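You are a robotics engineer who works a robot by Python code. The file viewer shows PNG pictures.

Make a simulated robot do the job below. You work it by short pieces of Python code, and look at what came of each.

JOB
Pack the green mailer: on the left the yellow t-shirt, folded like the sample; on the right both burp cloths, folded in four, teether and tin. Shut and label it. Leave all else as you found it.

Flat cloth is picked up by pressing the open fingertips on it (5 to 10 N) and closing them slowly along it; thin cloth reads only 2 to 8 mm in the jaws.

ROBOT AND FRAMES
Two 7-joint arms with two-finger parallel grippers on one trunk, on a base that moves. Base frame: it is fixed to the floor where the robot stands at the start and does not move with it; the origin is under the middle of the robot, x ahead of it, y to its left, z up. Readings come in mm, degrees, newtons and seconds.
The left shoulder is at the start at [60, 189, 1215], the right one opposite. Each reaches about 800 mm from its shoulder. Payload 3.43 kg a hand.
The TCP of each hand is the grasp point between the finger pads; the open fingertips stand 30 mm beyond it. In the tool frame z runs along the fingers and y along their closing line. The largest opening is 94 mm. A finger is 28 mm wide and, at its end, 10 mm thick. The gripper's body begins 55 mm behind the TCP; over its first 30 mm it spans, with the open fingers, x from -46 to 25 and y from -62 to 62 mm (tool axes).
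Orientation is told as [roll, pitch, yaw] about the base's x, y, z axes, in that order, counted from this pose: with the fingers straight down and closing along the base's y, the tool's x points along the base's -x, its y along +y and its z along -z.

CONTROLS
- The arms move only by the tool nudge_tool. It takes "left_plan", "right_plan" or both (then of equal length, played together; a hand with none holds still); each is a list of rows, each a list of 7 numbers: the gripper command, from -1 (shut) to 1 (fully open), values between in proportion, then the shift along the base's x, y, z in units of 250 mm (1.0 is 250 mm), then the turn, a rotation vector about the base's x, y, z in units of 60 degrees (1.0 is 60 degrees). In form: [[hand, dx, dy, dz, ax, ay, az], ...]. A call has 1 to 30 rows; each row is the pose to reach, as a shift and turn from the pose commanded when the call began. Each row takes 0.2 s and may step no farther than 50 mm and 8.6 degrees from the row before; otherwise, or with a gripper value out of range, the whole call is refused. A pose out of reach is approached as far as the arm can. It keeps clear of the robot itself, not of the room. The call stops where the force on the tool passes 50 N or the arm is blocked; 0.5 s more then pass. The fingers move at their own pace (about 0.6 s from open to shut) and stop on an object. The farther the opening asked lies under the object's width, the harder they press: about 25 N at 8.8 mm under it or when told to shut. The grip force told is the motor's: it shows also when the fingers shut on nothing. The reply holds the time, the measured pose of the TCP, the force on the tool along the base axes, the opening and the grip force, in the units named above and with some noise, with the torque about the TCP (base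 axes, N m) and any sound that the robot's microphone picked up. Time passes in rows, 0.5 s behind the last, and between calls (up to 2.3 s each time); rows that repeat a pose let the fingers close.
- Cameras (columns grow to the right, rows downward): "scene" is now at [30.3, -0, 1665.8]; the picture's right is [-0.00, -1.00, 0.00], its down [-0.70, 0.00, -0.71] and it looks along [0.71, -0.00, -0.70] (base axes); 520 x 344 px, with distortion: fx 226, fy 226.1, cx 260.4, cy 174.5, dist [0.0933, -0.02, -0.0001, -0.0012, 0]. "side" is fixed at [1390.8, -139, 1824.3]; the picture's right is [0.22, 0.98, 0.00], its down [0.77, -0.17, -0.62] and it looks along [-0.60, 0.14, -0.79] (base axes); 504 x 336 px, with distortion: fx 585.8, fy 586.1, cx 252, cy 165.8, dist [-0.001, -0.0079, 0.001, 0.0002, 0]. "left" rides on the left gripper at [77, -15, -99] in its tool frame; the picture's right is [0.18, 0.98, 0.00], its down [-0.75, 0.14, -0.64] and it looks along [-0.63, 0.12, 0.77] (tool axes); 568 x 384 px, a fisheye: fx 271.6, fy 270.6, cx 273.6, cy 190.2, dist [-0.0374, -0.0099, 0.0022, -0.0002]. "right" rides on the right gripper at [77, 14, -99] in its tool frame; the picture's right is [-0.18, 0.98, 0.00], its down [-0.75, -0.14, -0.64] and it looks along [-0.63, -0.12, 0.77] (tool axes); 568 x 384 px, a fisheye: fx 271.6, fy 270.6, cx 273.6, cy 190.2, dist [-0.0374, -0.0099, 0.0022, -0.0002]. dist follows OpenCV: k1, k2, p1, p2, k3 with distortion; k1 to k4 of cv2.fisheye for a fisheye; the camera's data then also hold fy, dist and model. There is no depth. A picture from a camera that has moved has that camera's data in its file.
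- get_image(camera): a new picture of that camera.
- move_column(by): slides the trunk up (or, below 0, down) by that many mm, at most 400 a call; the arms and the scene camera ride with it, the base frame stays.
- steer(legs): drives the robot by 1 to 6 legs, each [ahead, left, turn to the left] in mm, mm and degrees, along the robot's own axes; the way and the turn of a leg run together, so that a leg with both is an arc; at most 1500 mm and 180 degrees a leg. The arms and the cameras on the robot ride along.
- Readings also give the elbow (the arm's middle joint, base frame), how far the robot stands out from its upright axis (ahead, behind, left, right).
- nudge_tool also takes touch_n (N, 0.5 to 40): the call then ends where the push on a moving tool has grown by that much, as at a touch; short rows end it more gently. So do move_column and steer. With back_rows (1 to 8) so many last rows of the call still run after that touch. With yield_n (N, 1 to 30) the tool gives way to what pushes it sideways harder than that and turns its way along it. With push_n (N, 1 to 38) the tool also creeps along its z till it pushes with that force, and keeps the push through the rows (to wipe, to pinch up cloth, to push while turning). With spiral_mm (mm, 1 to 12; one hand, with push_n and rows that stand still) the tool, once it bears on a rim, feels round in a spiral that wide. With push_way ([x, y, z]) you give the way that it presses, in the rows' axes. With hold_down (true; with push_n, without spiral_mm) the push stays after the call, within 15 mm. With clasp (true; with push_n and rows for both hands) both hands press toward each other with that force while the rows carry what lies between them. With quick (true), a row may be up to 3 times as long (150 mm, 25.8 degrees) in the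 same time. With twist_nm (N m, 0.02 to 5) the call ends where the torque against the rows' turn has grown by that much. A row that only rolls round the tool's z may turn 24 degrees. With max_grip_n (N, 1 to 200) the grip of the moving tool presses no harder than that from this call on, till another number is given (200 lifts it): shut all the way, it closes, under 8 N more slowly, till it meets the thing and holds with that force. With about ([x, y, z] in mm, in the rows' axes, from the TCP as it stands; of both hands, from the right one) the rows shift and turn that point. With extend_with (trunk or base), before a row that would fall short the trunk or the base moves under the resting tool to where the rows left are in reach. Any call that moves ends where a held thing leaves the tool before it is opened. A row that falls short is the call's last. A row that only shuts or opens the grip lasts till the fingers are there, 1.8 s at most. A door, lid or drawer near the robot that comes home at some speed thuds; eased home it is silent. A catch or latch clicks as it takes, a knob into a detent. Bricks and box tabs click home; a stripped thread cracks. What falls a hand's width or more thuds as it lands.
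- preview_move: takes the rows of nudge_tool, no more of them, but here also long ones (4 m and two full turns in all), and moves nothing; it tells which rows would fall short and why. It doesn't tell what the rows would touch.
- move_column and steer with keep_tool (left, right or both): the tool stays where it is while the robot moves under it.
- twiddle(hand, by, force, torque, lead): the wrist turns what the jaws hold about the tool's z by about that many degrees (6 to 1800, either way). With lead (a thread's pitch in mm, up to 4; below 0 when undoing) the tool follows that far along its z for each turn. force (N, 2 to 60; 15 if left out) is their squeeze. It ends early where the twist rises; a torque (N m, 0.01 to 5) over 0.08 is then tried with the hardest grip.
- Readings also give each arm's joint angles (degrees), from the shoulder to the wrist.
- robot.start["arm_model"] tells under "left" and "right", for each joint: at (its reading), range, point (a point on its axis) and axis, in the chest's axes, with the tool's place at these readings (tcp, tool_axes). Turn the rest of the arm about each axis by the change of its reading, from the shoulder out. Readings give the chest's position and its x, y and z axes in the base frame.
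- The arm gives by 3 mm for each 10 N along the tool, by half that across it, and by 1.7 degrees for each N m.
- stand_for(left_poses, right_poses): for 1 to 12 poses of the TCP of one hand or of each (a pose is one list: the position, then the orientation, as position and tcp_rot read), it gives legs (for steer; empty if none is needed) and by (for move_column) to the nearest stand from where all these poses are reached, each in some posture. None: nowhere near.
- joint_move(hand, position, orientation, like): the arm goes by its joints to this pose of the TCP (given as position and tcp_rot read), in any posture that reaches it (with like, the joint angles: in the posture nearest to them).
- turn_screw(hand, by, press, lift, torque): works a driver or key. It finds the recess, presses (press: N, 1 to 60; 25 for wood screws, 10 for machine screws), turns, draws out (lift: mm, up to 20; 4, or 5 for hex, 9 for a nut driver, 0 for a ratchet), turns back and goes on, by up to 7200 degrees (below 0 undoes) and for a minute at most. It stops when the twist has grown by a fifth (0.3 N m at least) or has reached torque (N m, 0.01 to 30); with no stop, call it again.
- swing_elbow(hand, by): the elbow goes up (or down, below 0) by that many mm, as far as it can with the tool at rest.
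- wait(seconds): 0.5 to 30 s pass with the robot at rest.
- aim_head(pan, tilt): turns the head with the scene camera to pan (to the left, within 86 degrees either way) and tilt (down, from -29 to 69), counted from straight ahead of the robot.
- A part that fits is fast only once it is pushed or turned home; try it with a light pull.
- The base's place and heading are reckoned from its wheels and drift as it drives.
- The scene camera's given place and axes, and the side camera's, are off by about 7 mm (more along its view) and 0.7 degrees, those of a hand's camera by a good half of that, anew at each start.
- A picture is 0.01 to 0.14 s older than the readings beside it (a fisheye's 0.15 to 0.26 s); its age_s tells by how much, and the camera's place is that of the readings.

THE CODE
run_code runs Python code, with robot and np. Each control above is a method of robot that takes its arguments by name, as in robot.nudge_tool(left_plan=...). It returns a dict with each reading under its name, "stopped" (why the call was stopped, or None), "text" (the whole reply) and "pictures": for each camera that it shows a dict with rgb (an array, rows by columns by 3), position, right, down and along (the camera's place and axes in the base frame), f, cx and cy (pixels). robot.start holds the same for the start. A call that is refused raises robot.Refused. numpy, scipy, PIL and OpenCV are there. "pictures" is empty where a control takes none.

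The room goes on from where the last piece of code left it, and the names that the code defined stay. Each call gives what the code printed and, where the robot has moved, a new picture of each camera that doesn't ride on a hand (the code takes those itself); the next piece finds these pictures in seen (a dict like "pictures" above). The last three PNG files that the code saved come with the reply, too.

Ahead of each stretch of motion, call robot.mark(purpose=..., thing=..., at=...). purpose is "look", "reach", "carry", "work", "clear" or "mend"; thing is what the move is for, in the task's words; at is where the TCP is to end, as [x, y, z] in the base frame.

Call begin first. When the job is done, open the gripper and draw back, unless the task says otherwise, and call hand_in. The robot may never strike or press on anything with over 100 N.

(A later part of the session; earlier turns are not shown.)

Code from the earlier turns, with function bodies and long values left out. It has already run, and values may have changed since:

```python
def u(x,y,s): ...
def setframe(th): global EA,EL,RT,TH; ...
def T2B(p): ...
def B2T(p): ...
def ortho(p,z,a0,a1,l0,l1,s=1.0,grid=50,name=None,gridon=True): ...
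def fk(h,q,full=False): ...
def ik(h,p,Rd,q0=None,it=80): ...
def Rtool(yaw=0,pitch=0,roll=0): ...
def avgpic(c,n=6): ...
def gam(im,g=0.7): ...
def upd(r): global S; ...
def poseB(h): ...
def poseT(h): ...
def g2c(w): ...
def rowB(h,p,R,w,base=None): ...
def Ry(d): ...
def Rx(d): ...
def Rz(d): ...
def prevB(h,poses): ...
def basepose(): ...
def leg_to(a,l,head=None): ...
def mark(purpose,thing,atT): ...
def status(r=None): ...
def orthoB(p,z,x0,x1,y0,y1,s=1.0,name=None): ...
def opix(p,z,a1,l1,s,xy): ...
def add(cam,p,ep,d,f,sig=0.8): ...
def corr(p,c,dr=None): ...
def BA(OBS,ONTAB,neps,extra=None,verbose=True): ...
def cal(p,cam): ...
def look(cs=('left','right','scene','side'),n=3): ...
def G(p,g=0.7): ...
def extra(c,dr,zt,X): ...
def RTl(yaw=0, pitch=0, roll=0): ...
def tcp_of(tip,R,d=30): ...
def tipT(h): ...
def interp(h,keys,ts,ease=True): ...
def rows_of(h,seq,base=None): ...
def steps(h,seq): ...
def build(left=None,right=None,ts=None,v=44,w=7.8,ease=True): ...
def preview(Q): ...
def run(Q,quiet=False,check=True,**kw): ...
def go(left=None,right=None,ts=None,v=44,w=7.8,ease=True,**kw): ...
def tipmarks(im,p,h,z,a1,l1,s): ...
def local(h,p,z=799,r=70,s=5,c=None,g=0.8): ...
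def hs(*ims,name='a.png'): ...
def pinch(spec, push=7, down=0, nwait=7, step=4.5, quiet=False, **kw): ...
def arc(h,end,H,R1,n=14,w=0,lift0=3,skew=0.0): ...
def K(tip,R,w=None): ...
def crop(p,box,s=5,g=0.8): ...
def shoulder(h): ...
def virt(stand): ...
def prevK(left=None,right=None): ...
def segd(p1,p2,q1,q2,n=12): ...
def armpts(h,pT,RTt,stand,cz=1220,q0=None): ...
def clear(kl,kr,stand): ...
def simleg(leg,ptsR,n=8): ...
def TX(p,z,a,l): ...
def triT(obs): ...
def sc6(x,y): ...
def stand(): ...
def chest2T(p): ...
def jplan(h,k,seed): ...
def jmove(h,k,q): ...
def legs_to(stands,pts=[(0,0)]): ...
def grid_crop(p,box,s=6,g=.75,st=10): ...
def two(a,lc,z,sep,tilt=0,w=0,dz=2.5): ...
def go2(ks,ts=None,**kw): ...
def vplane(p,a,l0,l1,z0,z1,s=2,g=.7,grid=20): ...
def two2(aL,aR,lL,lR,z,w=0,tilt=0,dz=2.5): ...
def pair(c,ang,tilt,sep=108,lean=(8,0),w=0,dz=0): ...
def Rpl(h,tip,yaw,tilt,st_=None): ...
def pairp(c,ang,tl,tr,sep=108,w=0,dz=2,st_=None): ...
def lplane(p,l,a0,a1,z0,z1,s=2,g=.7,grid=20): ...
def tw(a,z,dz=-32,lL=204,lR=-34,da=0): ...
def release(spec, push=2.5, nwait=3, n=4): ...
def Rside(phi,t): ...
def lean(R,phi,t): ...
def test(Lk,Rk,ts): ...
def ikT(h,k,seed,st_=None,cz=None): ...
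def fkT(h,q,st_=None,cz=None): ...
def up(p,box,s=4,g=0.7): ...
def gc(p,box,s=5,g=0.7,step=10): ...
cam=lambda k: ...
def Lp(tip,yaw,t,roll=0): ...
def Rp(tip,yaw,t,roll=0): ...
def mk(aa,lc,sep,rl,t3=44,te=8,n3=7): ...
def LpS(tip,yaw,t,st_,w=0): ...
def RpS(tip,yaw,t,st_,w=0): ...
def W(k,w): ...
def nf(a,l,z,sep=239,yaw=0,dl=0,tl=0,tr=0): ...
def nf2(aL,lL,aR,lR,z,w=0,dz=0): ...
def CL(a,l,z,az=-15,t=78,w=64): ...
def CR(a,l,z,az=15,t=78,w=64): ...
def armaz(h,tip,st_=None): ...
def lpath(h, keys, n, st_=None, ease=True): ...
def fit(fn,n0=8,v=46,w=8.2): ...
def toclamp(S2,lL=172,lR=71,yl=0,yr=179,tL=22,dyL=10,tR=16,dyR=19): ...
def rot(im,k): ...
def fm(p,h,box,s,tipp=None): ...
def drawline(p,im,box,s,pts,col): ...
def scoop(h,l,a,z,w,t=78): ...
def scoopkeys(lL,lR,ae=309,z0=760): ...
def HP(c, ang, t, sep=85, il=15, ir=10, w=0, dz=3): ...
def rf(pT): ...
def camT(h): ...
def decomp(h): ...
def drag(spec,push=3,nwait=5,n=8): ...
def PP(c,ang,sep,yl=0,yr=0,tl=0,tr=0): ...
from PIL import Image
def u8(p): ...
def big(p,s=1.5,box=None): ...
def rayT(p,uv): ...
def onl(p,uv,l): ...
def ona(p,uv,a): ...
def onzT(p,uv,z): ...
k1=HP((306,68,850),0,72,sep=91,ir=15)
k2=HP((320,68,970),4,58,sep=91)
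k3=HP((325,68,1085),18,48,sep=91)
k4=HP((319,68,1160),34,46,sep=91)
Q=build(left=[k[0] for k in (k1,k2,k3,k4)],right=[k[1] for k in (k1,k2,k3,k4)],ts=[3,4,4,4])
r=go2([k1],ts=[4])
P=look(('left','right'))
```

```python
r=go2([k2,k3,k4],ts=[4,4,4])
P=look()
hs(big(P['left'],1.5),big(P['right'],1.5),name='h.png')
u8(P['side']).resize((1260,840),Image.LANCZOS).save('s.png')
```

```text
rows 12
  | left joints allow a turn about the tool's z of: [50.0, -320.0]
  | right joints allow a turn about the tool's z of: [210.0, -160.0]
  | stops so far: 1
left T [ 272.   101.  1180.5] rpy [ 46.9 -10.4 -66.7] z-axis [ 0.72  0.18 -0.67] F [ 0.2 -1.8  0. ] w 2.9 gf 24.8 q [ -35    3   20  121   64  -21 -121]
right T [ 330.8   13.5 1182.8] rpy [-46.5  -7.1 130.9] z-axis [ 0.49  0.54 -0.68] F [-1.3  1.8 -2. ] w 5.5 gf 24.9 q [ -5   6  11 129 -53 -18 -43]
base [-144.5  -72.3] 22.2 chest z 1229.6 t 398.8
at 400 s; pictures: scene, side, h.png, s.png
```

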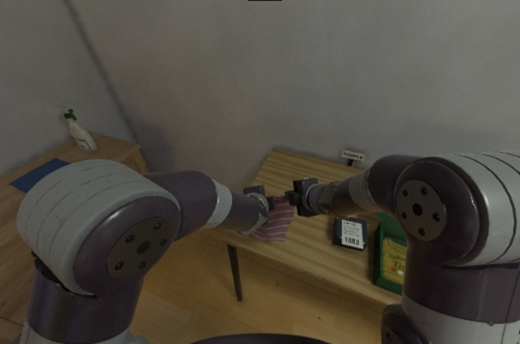

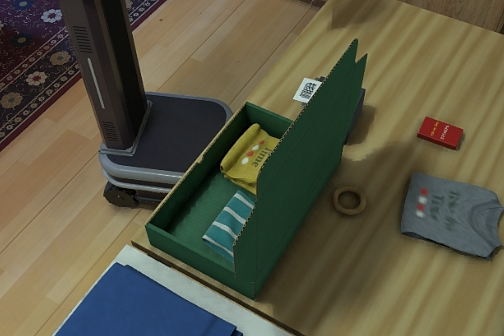

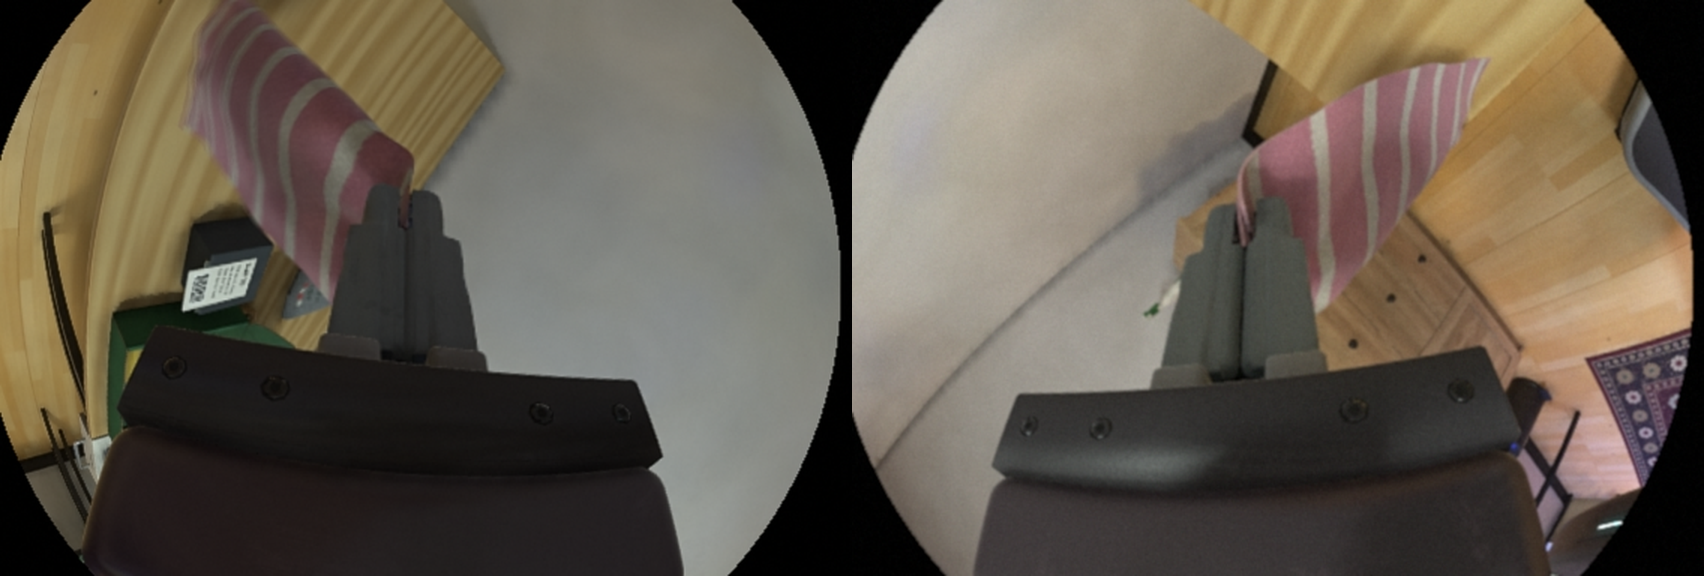

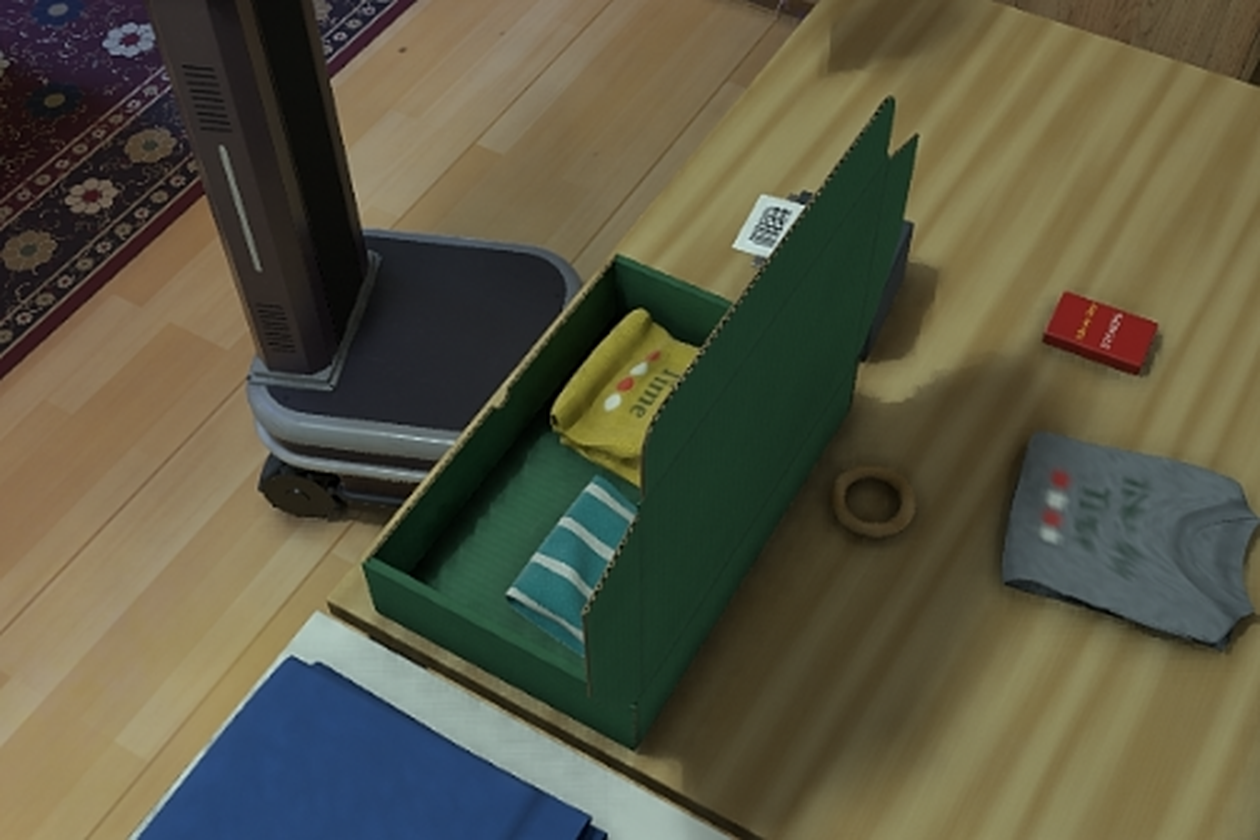

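```python
c=(tipT('left')+tipT('right'))/2; print(c, rf(c))
pts=[rf(c+[20,10,0])[:2], rf(camT('left'))[:2], rf(camT('right'))[:2]]
legs,tr=legs_to([(30,-440,-12)],pts); print(legs); print(tr)
```

```text
[ 319.57595491   67.95526767 1161.32312769] (np.float64(482.63001148486194), np.float64(-45.521879991390705))
[[143.2124084913475, -387.52693942573063, -34.2]]
[[[ 340.   78.]
  [ 162.  147.]
  [ 324. -103.]]

 [[ 420.  -77.]
  [ 255.   18.]
  [ 378. -253.]]

 [[ 477. -242.]
  [ 328. -123.]
  [ 409. -410.]]

 [[ 509. -413.]
  [ 379. -274.]
  [ 417. -570.]]

 [[ 515. -588.]
  [ 407. -431.]
  [ 400. -729.]]]
at 400 s; pictures: none, as the robot has not moved
```

```python
print(triT([(P['left'],(123,83)),(P['right'],(423.5,39.5))]))
legs,tr=legs_to([(-70,-300,4),(30,-440,-12)],pts); print(legs); print(tr[:,0])
```

```text
(array([340.3,  28.9, 899.4]), array([2.1, 2.1]))
[[21.008241546477354, -239.70529663886063, -18.200000000000003], [109.87898806699108, -133.11542386294144, -16.0]]
[[ 340.   78.]
 [ 375.  -15.]
 [ 404. -111.]
 [ 424. -209.]
 [ 437. -308.]
 [ 437. -308.]
 [ 464. -376.]
 [ 486. -445.]
 [ 503. -516.]
 [ 515. -588.]]
at 400 s; pictures: none, as the robot has not moved
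```

```python
legs,tr=legs_to([(30,-440,-12)],pts)
mark('carry','pink burp cloth',(492,-585,1160))
r=upd(robot.steer(legs=legs)); status(r); print(tipT('left'),tipT('right'))
P=look()
hs(big(P['left'],1.5),big(P['right'],1.5),name='h.png')
u8(P['side']).resize((1260,840),Image.LANCZOS).save('s.png')
```

```text
| stops so far: 1
left T [ 469.6 -538.7 1180.2] rpy [  46.9  -10.4 -101.1] z-axis [ 0.69 -0.26 -0.67] F [-1.  -1.8  0.4] w 2.9 gf 25.0 q [ -34    3   20  121   64  -21 -120]
right T [ 467.7 -644.  1182.6] rpy [-46.4  -7.1  96.5] z-axis [ 0.71  0.17 -0.68] F [-0.2  1.9 -2. ] w 5.3 gf 25.4 q [ -5   6  11 129 -53 -18 -43]
base [  30.1 -445.7] -12.2 chest z 1229.6 t 402.9
[ 490.36627414 -546.54795974 1160.03854228] [ 488.95765441 -638.97715443 1162.07005505]
at 404 s; pictures: scene, side, h.png, s.png
```

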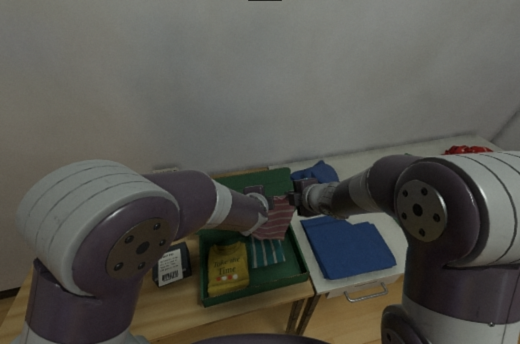

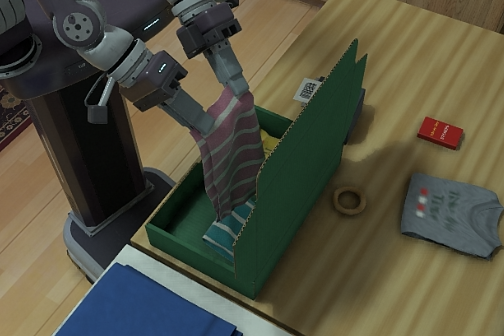

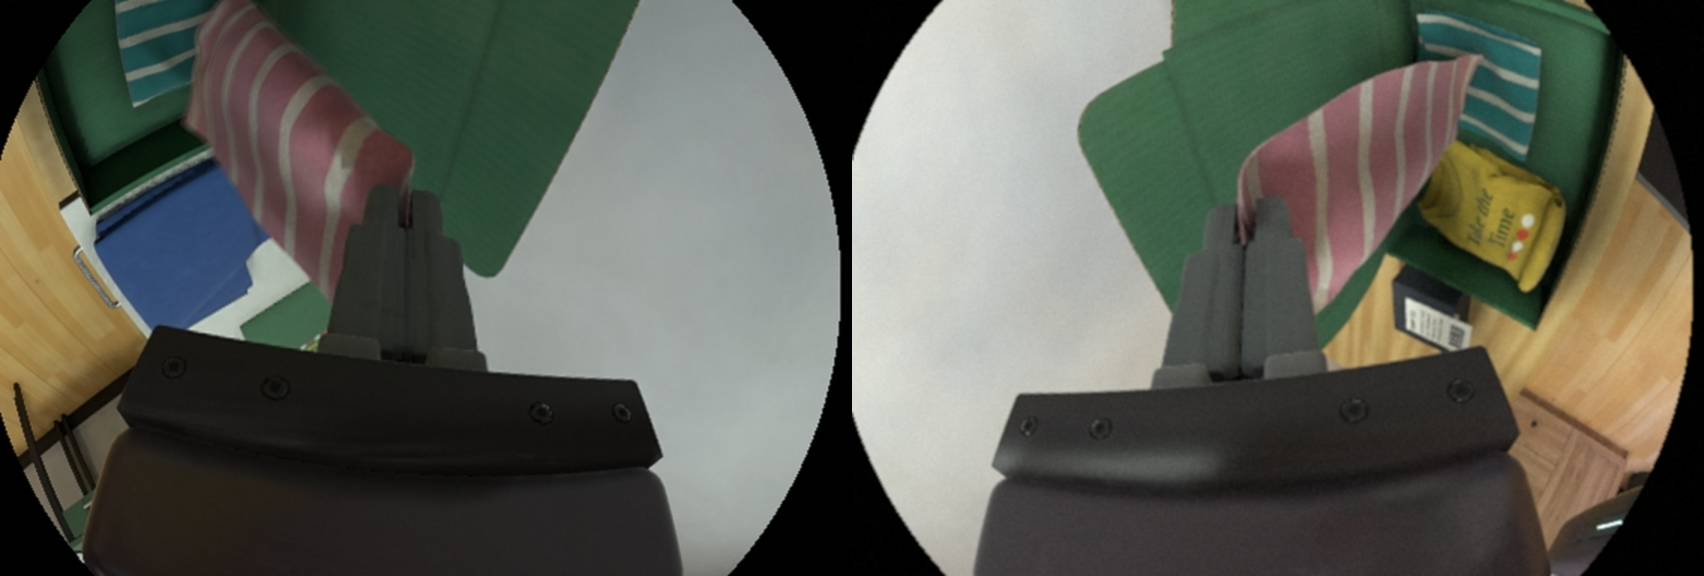

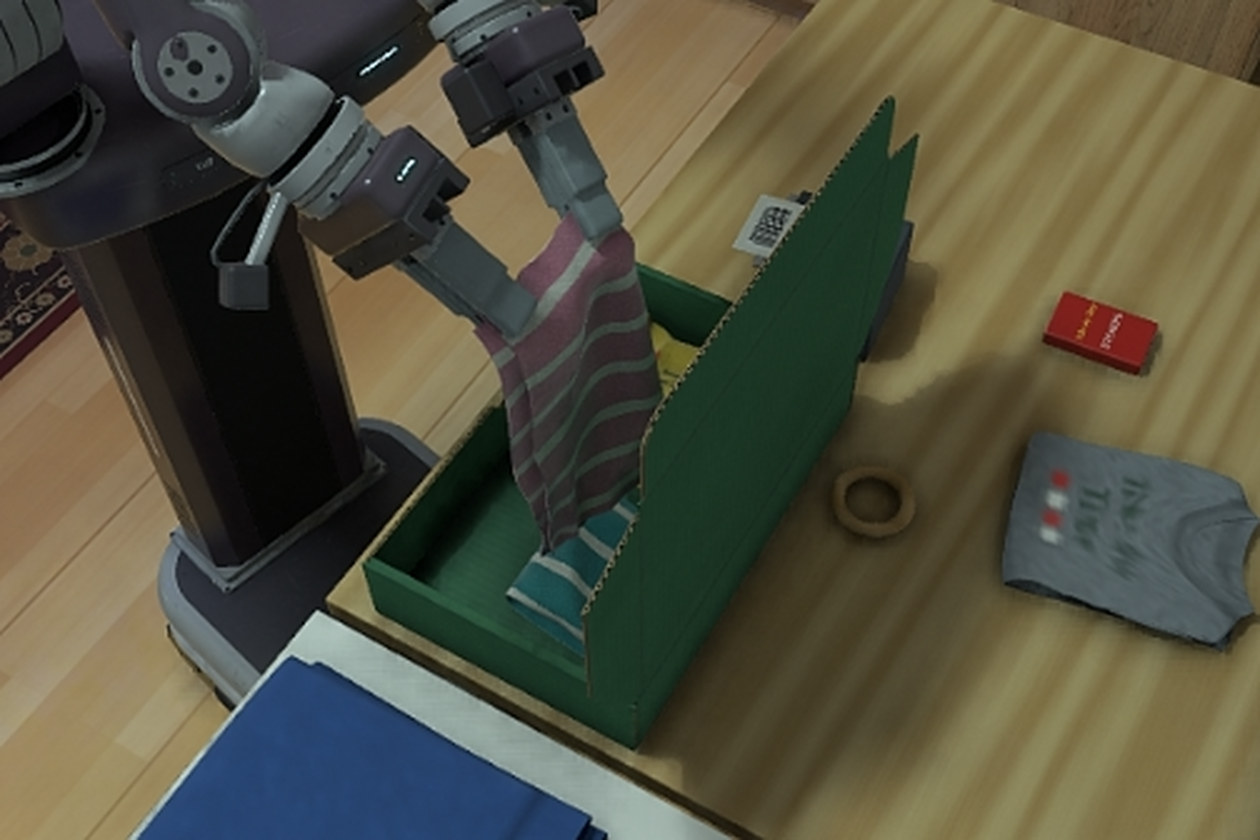

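```python
hs(ortho(G(P['right'],.7),812,340,620,-720,-400,s=2.6,grid=20),ortho(G(P['left'],.7),812,340,620,-720,-400,s=2.6,grid=20),name='h.png')
hs(ortho(G(P['right'],.7),871,340,620,-720,-300,s=2,grid=20),ortho(G(P['left'],.7),871,340,620,-720,-300,s=2,grid=20),name='h2.png')
print(triT([(P['left'],(123,83)),(P['right'],(421,37.5))]))
```

```text
(array([ 486. , -637.1,  898.2]), array([3.8, 3.8]))
at 404 s; pictures: h.png, h2.png
```

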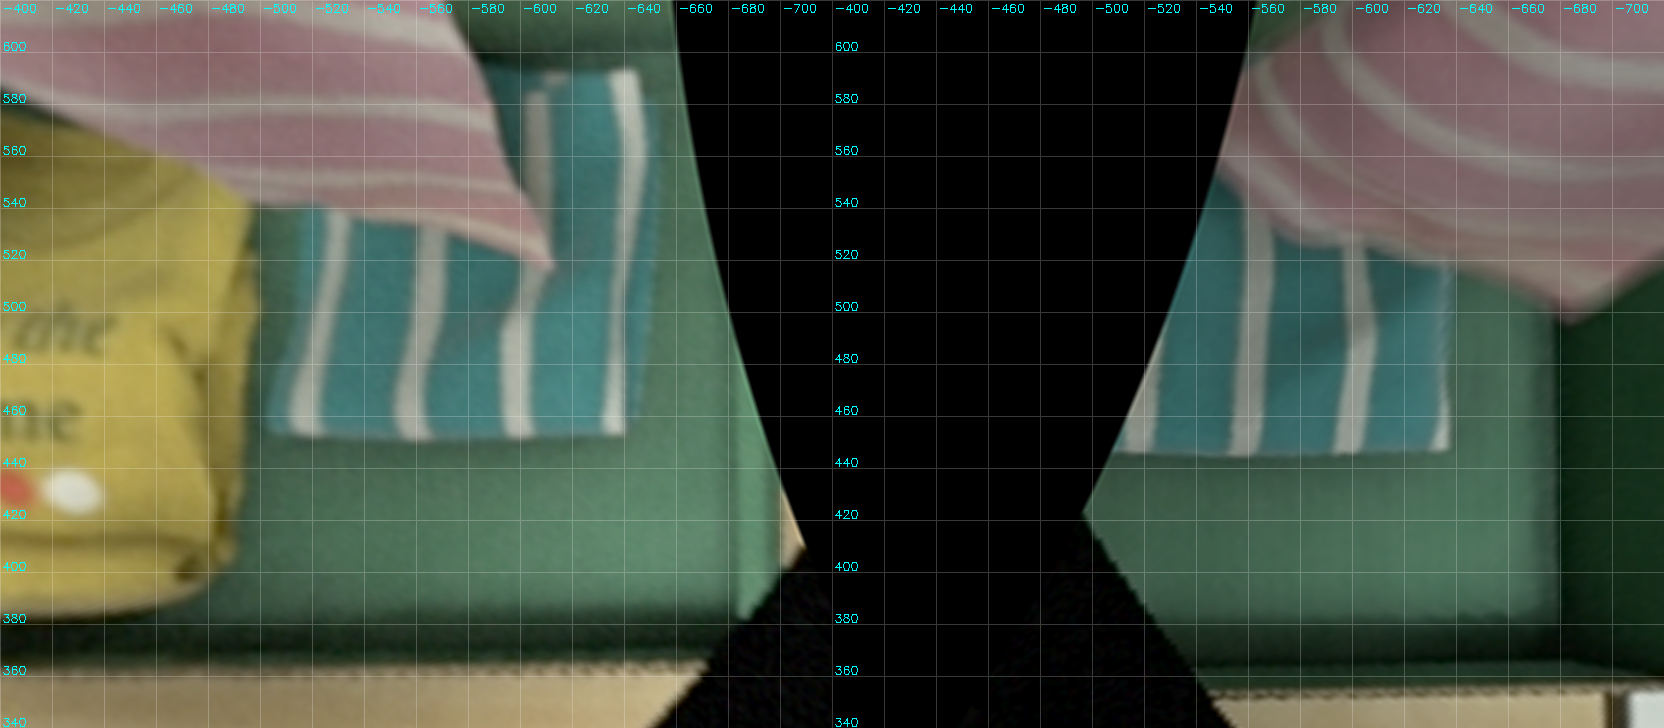

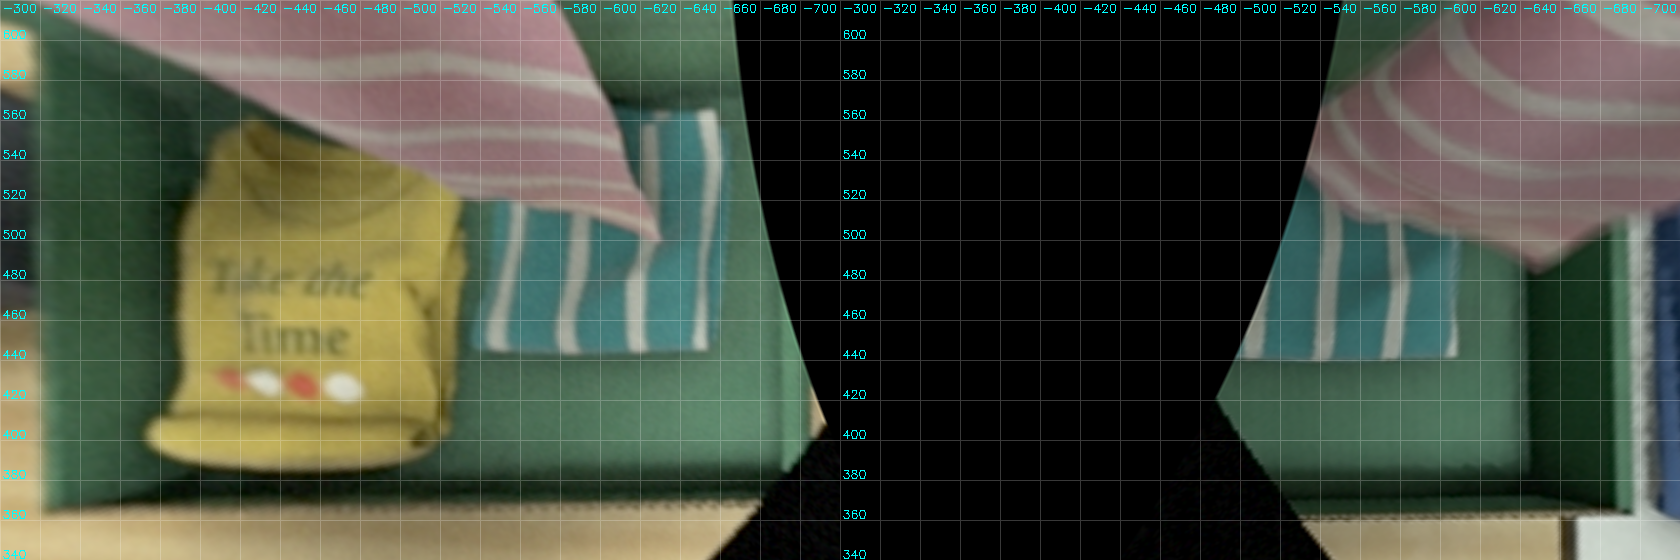

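```python
hs(ortho(G(P['right'],.7),898,440,600,-700,-460,s=3.4,grid=20),ortho(G(P['left'],.7),898,440,600,-700,-460,s=3.4,grid=20),name='h.png')
hs(big(P['scene'],8,(230,170,330,290)),big(P['side'],5,(170,70,290,262)),name='h2.png')
```

```text
at 404 s; pictures: h.png, h2.png
```

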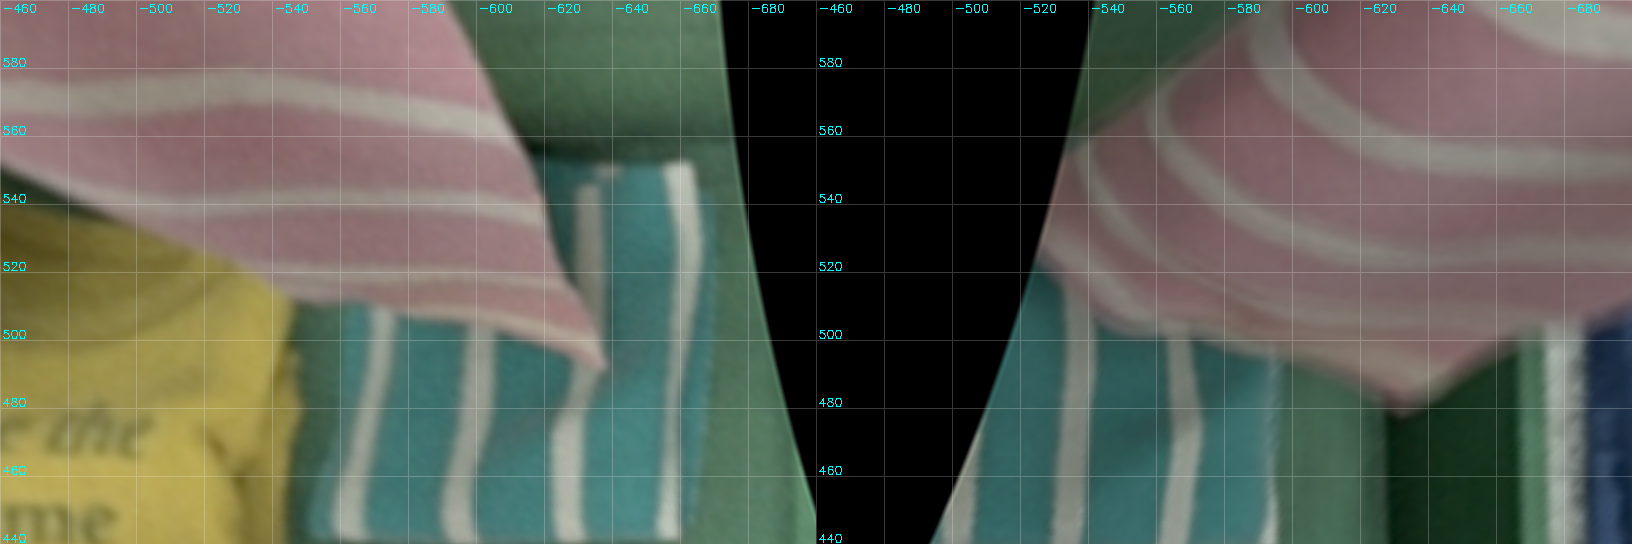

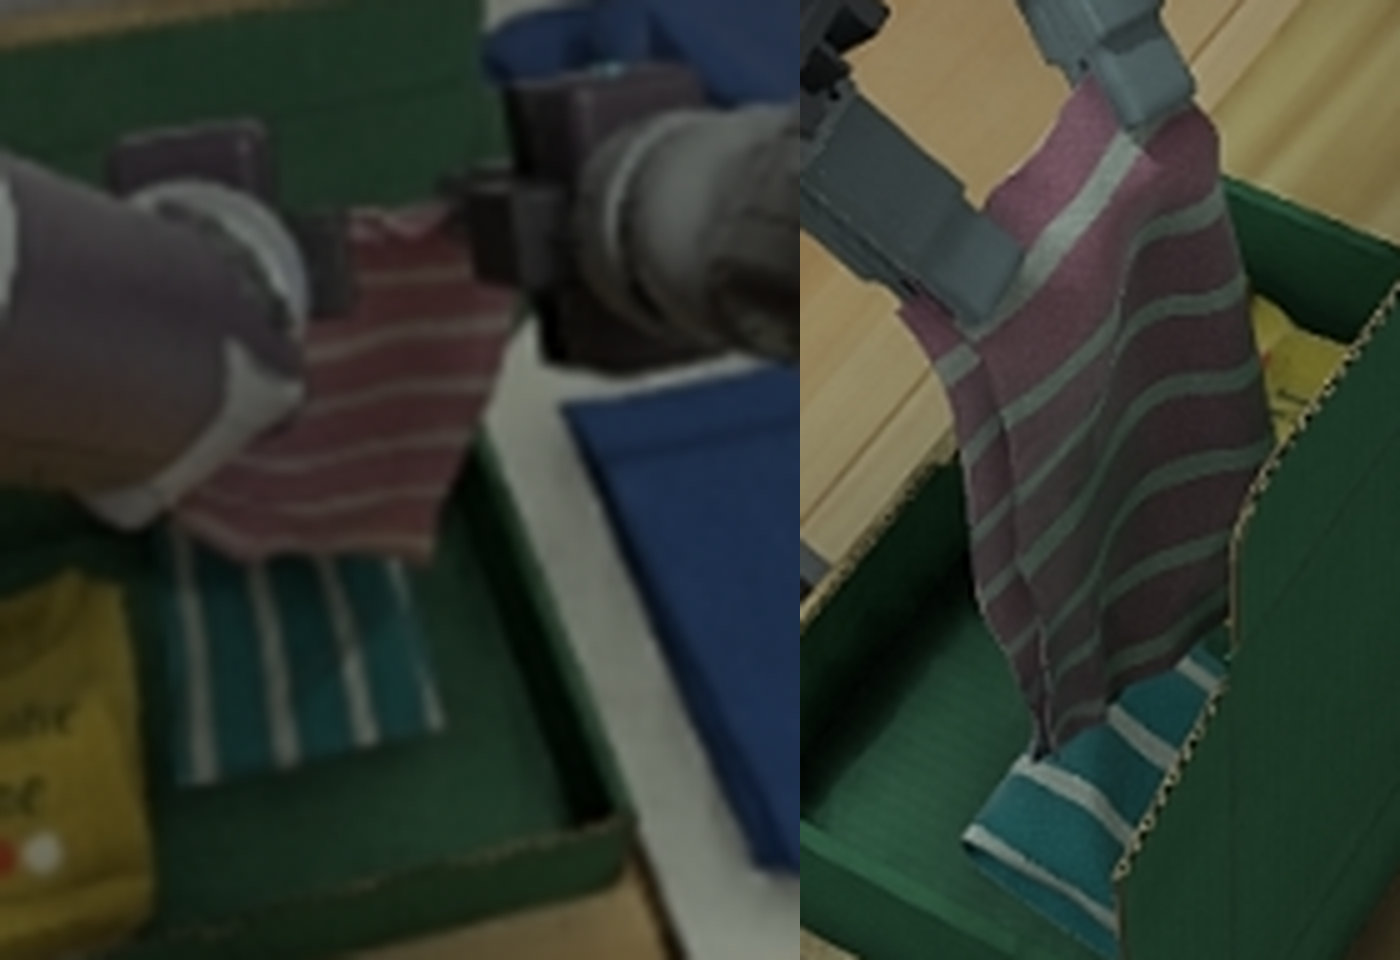

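```python
lc=-588
def hp(a,z,t,w=0,l=None): return HP((a,lc if l is None else l,z),0,t,sep=91,w=w)
ks=[hp(535,1135,46),hp(550,1068,46),hp(510,1051,44),hp(462,995,39),hp(413,935,34)]
for k in ks: print(clear(k[0],k[1],stand()))
mark('work','pink burp cloth',ks[-1][0][0])
r=go2(ks,ts=[4,6,4,5,5])
P=look()
hs(big(P['left'],1.5),big(P['right'],1.5),name='h.png')
hs(big(P['scene'],6,(200,190,340,320)),big(P['side'],5,(130,120,300,290)),name='h2.png')
```

```text
(0, 0, 143, (np.int64(4), np.int64(4)))
(0, 0, 143, (np.int64(4), np.int64(4)))
(0, 0, 143, (np.int64(4), np.int64(4)))
(0, 0, 143, (np.int64(4), np.int64(4)))
(0, 0, 143, (np.int64(4), np.int64(4)))
rows 24
  | left joints allow a turn about the tool's z of: [100.0, -270.0]
  | right joints allow a turn about the tool's z of: [250.0, -120.0]
  | stops so far: 1
left T [ 396.4 -534.1  959.4] rpy [ 34.9 -12.5 -98.6] z-axis [ 0.54 -0.26 -0.8 ] F [-0.7 -1.2  0.5] w 2.9 gf 25.0 q [-41  19  55 104  29 -34 -71]
right T [ 395.2 -637.9  962.4] rpy [-34.5  -8.2  95.6] z-axis [ 0.55  0.17 -0.82] F [-0.1  1.7 -1.3] w 5.1 gf 24.5 q [ -5  25  42 118 -22 -41 -80]
base [  30.1 -445.7] -12.2 chest z 1229.5 t 409.3
at 409 s; pictures: scene, side, h.png, h2.png
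```

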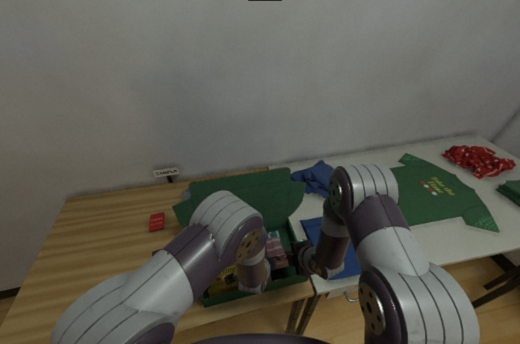

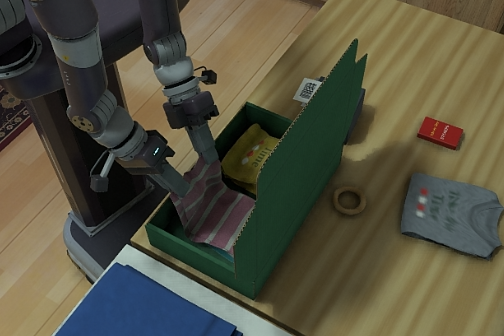

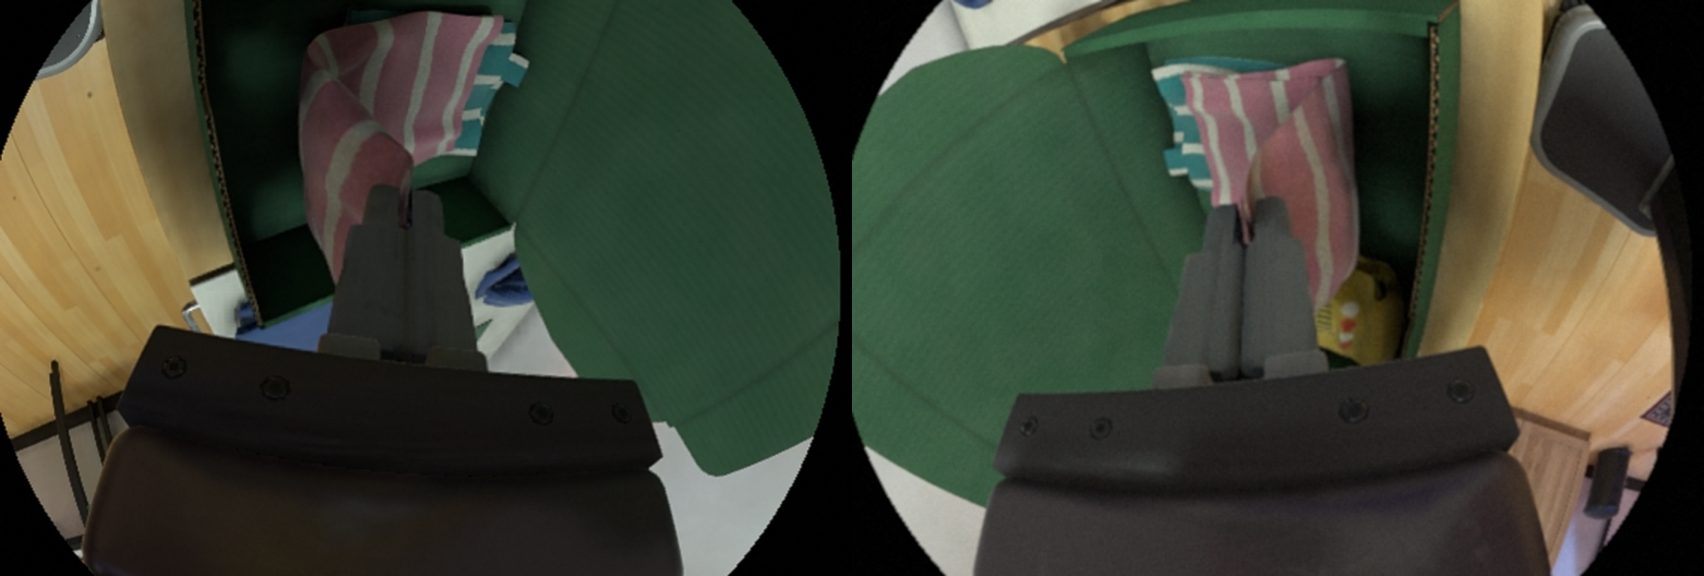

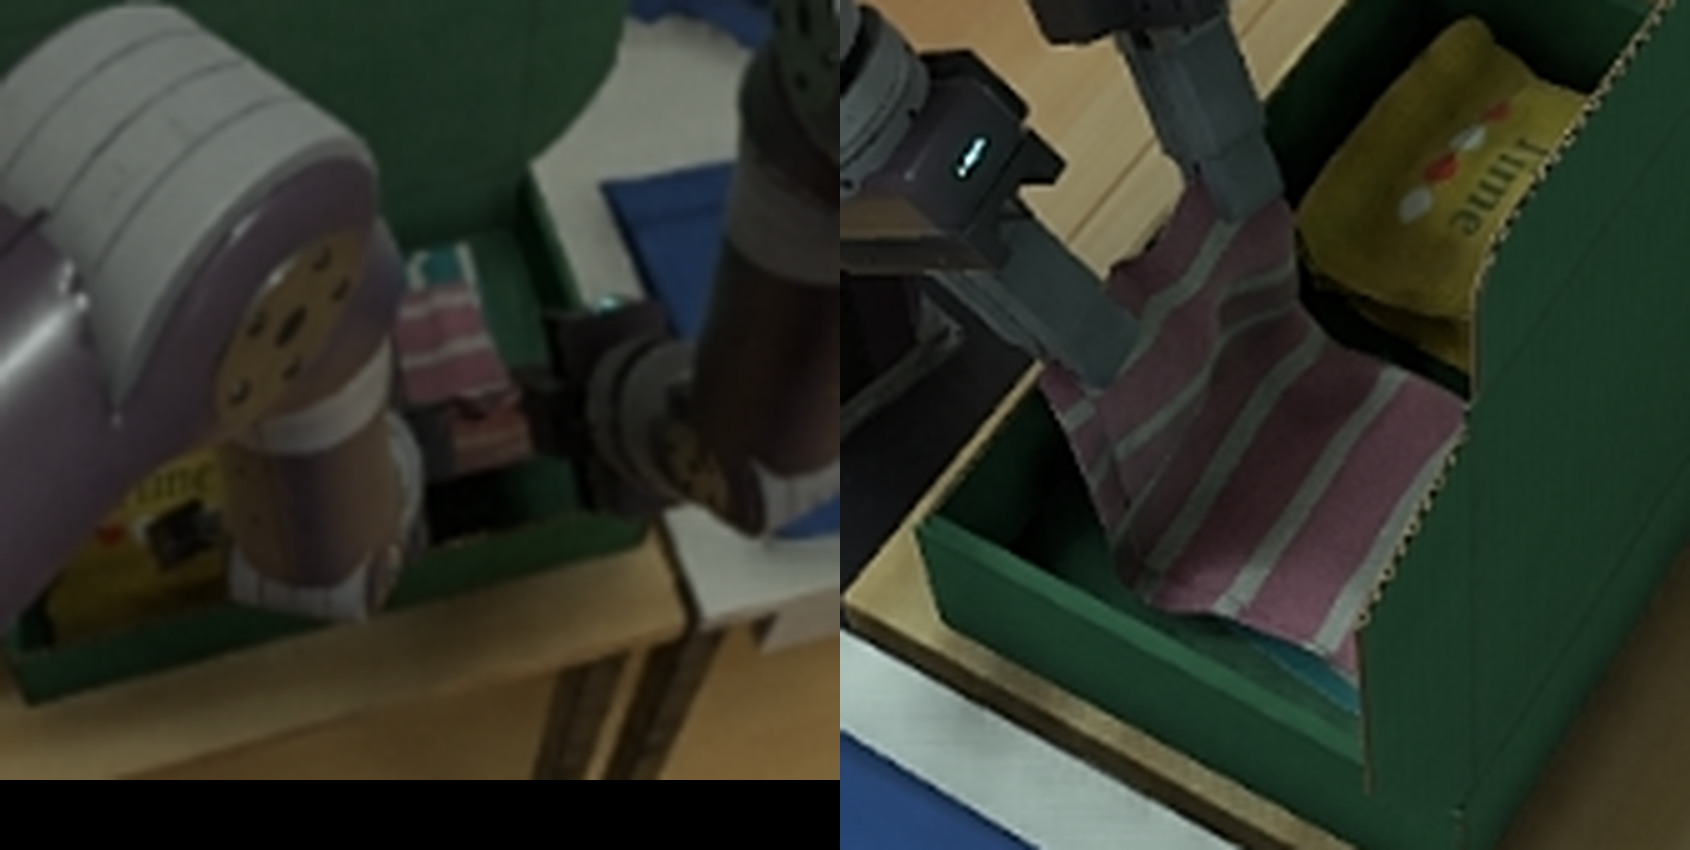

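```python
hs(ortho(G(P['right'],.7),820,400,620,-700,-470,s=3.6,grid=20),ortho(G(P['left'],.7),820,400,620,-700,-470,s=3.6,grid=20),name='h.png')
print(triT([(P['left'],(501/1.5,16/1.5)),(P['right'],((1213-852)/1.5,200/1.5))]))
print(triT([(P['left'],(453/1.5,150/1.5)),(P['right'],((1184-852)/1.5,74/1.5))]))
```

```text
(array([ 569.6, -507.6,  806.3]), array([3.1, 3.1]))
(array([ 560.9, -638.3,  806.5]), array([0.8, 0.8]))
at 409 s; pictures: h.png
```

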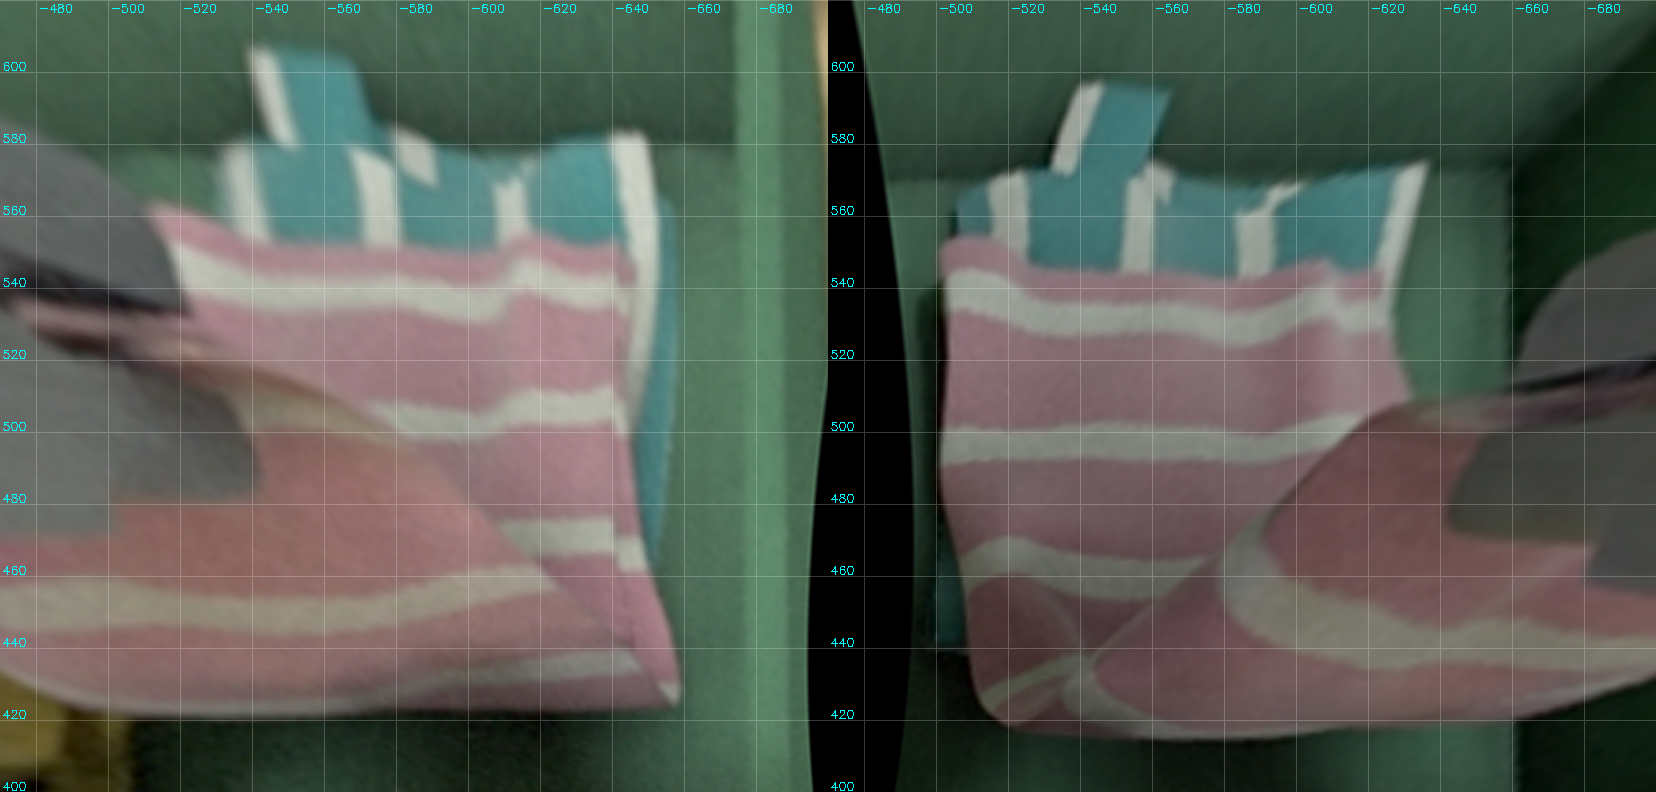

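```python
ks=[hp(465,886,32,l=-580),hp(516,843,29,l=-575),hp(538,827,28,l=-573)]
mark('work','pink burp cloth',ks[-1][0][0])
r=go2(ks,ts=[4,4,3])
P=look()
hs(big(P['left'],1.5),big(P['right'],1.5),name='h.png')
hs(ortho(G(P['right'],.7),815,400,620,-700,-470,s=3.6,grid=20),ortho(G(P['left'],.7),815,400,620,-700,-470,s=3.6,grid=20),name='h2.png')
```

```text
rows 11
  | left joints allow a turn about the tool's z of: [100.0, -240.0]
  | right joints allow a turn about the tool's z of: [230.0, -210.0]
  | stops so far: 1
left T [ 524.6 -519.5  852.6] rpy [ 28.9 -13.3 -97.4] z-axis [ 0.45 -0.26 -0.85] F [-0.7 -0.8  0.6] w 2.9 gf 25.1 q [-20  47  48  73   4 -21 -65]
right T [ 525.1 -623.5  856.1] rpy [-28.5  -8.6  94.5] z-axis [ 0.47  0.17 -0.87] F [-0.1  1.1 -1.2] w 5.1 gf 24.1 q [-10  58  28  84 -33 -20 -61]
base [  30.1 -445.7] -12.2 chest z 1229.6 t 412.0
at 413 s; pictures: scene, side, h.png, h2.png
```

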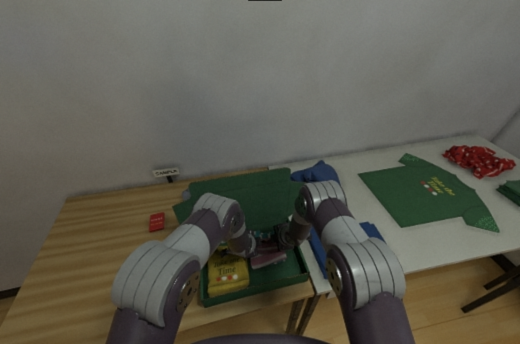

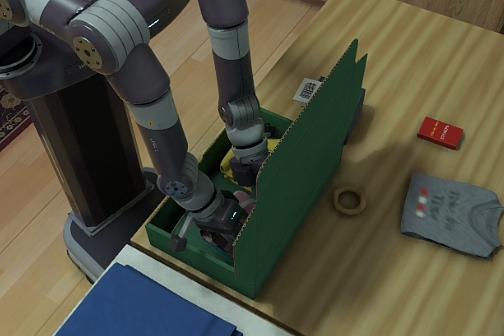

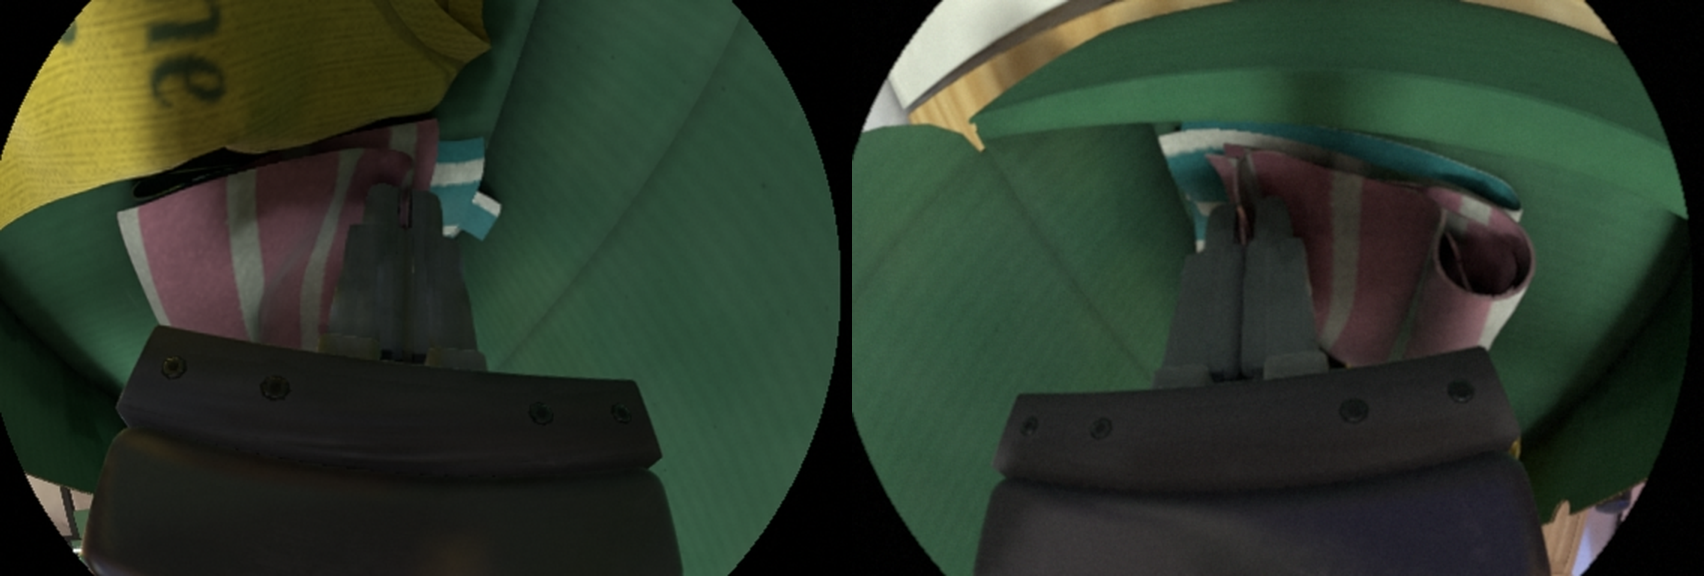

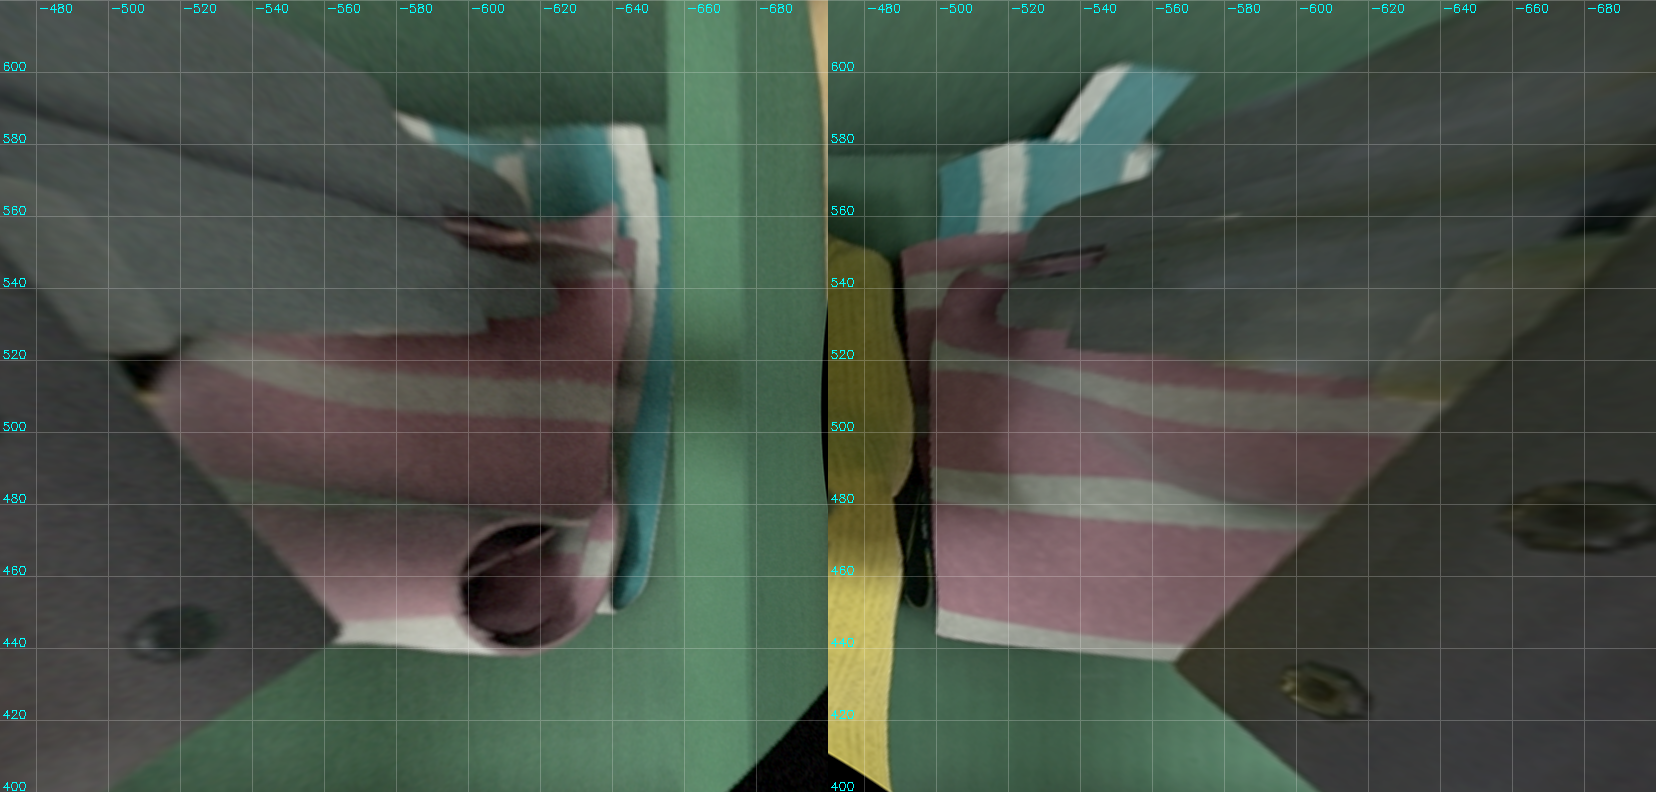

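```python
l_=-573
ks=[hp(539,827,28,w=20,l=l_),hp(550,839,28,w=20,l=l_),hp(544,876,28,w=20,l=l_),hp(490,965,30,w=20,l=l_)]
mark('clear','pink burp cloth',ks[-1][0][0])
r=go2(ks,ts=[3,2,2,4])
P=look()
hs(big(P['left'],1.5),big(P['right'],1.5),name='h.png')
hs(ortho(G(P['right'],.7),818,400,620,-700,-470,s=3.6,grid=20),ortho(G(P['left'],.7),818,400,620,-700,-470,s=3.6,grid=20),name='h2.png')
```

```text
rows 11
  | left joints allow a turn about the tool's z of: [100.0, -340.0]
  | right joints allow a turn about the tool's z of: [230.0, -200.0]
  | stops so far: 1
left T [ 475.2 -519.6  990.2] rpy [ 30.6 -12.8 -97.2] z-axis [ 0.48 -0.25 -0.84] F [-0.3 -0.8  0.5] w 19.8 gf 0.0 q [-26  18  47  99  19 -18 -75]
right T [ 475.5 -623.7  994.1] rpy [-30.   -9.   95.1] z-axis [ 0.49  0.18 -0.86] F [-0.4  1.3 -1.1] w 20.4 gf 0.0 q [ -9  29  28 109 -38 -20 -56]
base [  30.1 -445.7] -12.2 chest z 1229.6 t 415.5
at 416 s; pictures: scene, side, h.png, h2.png
```

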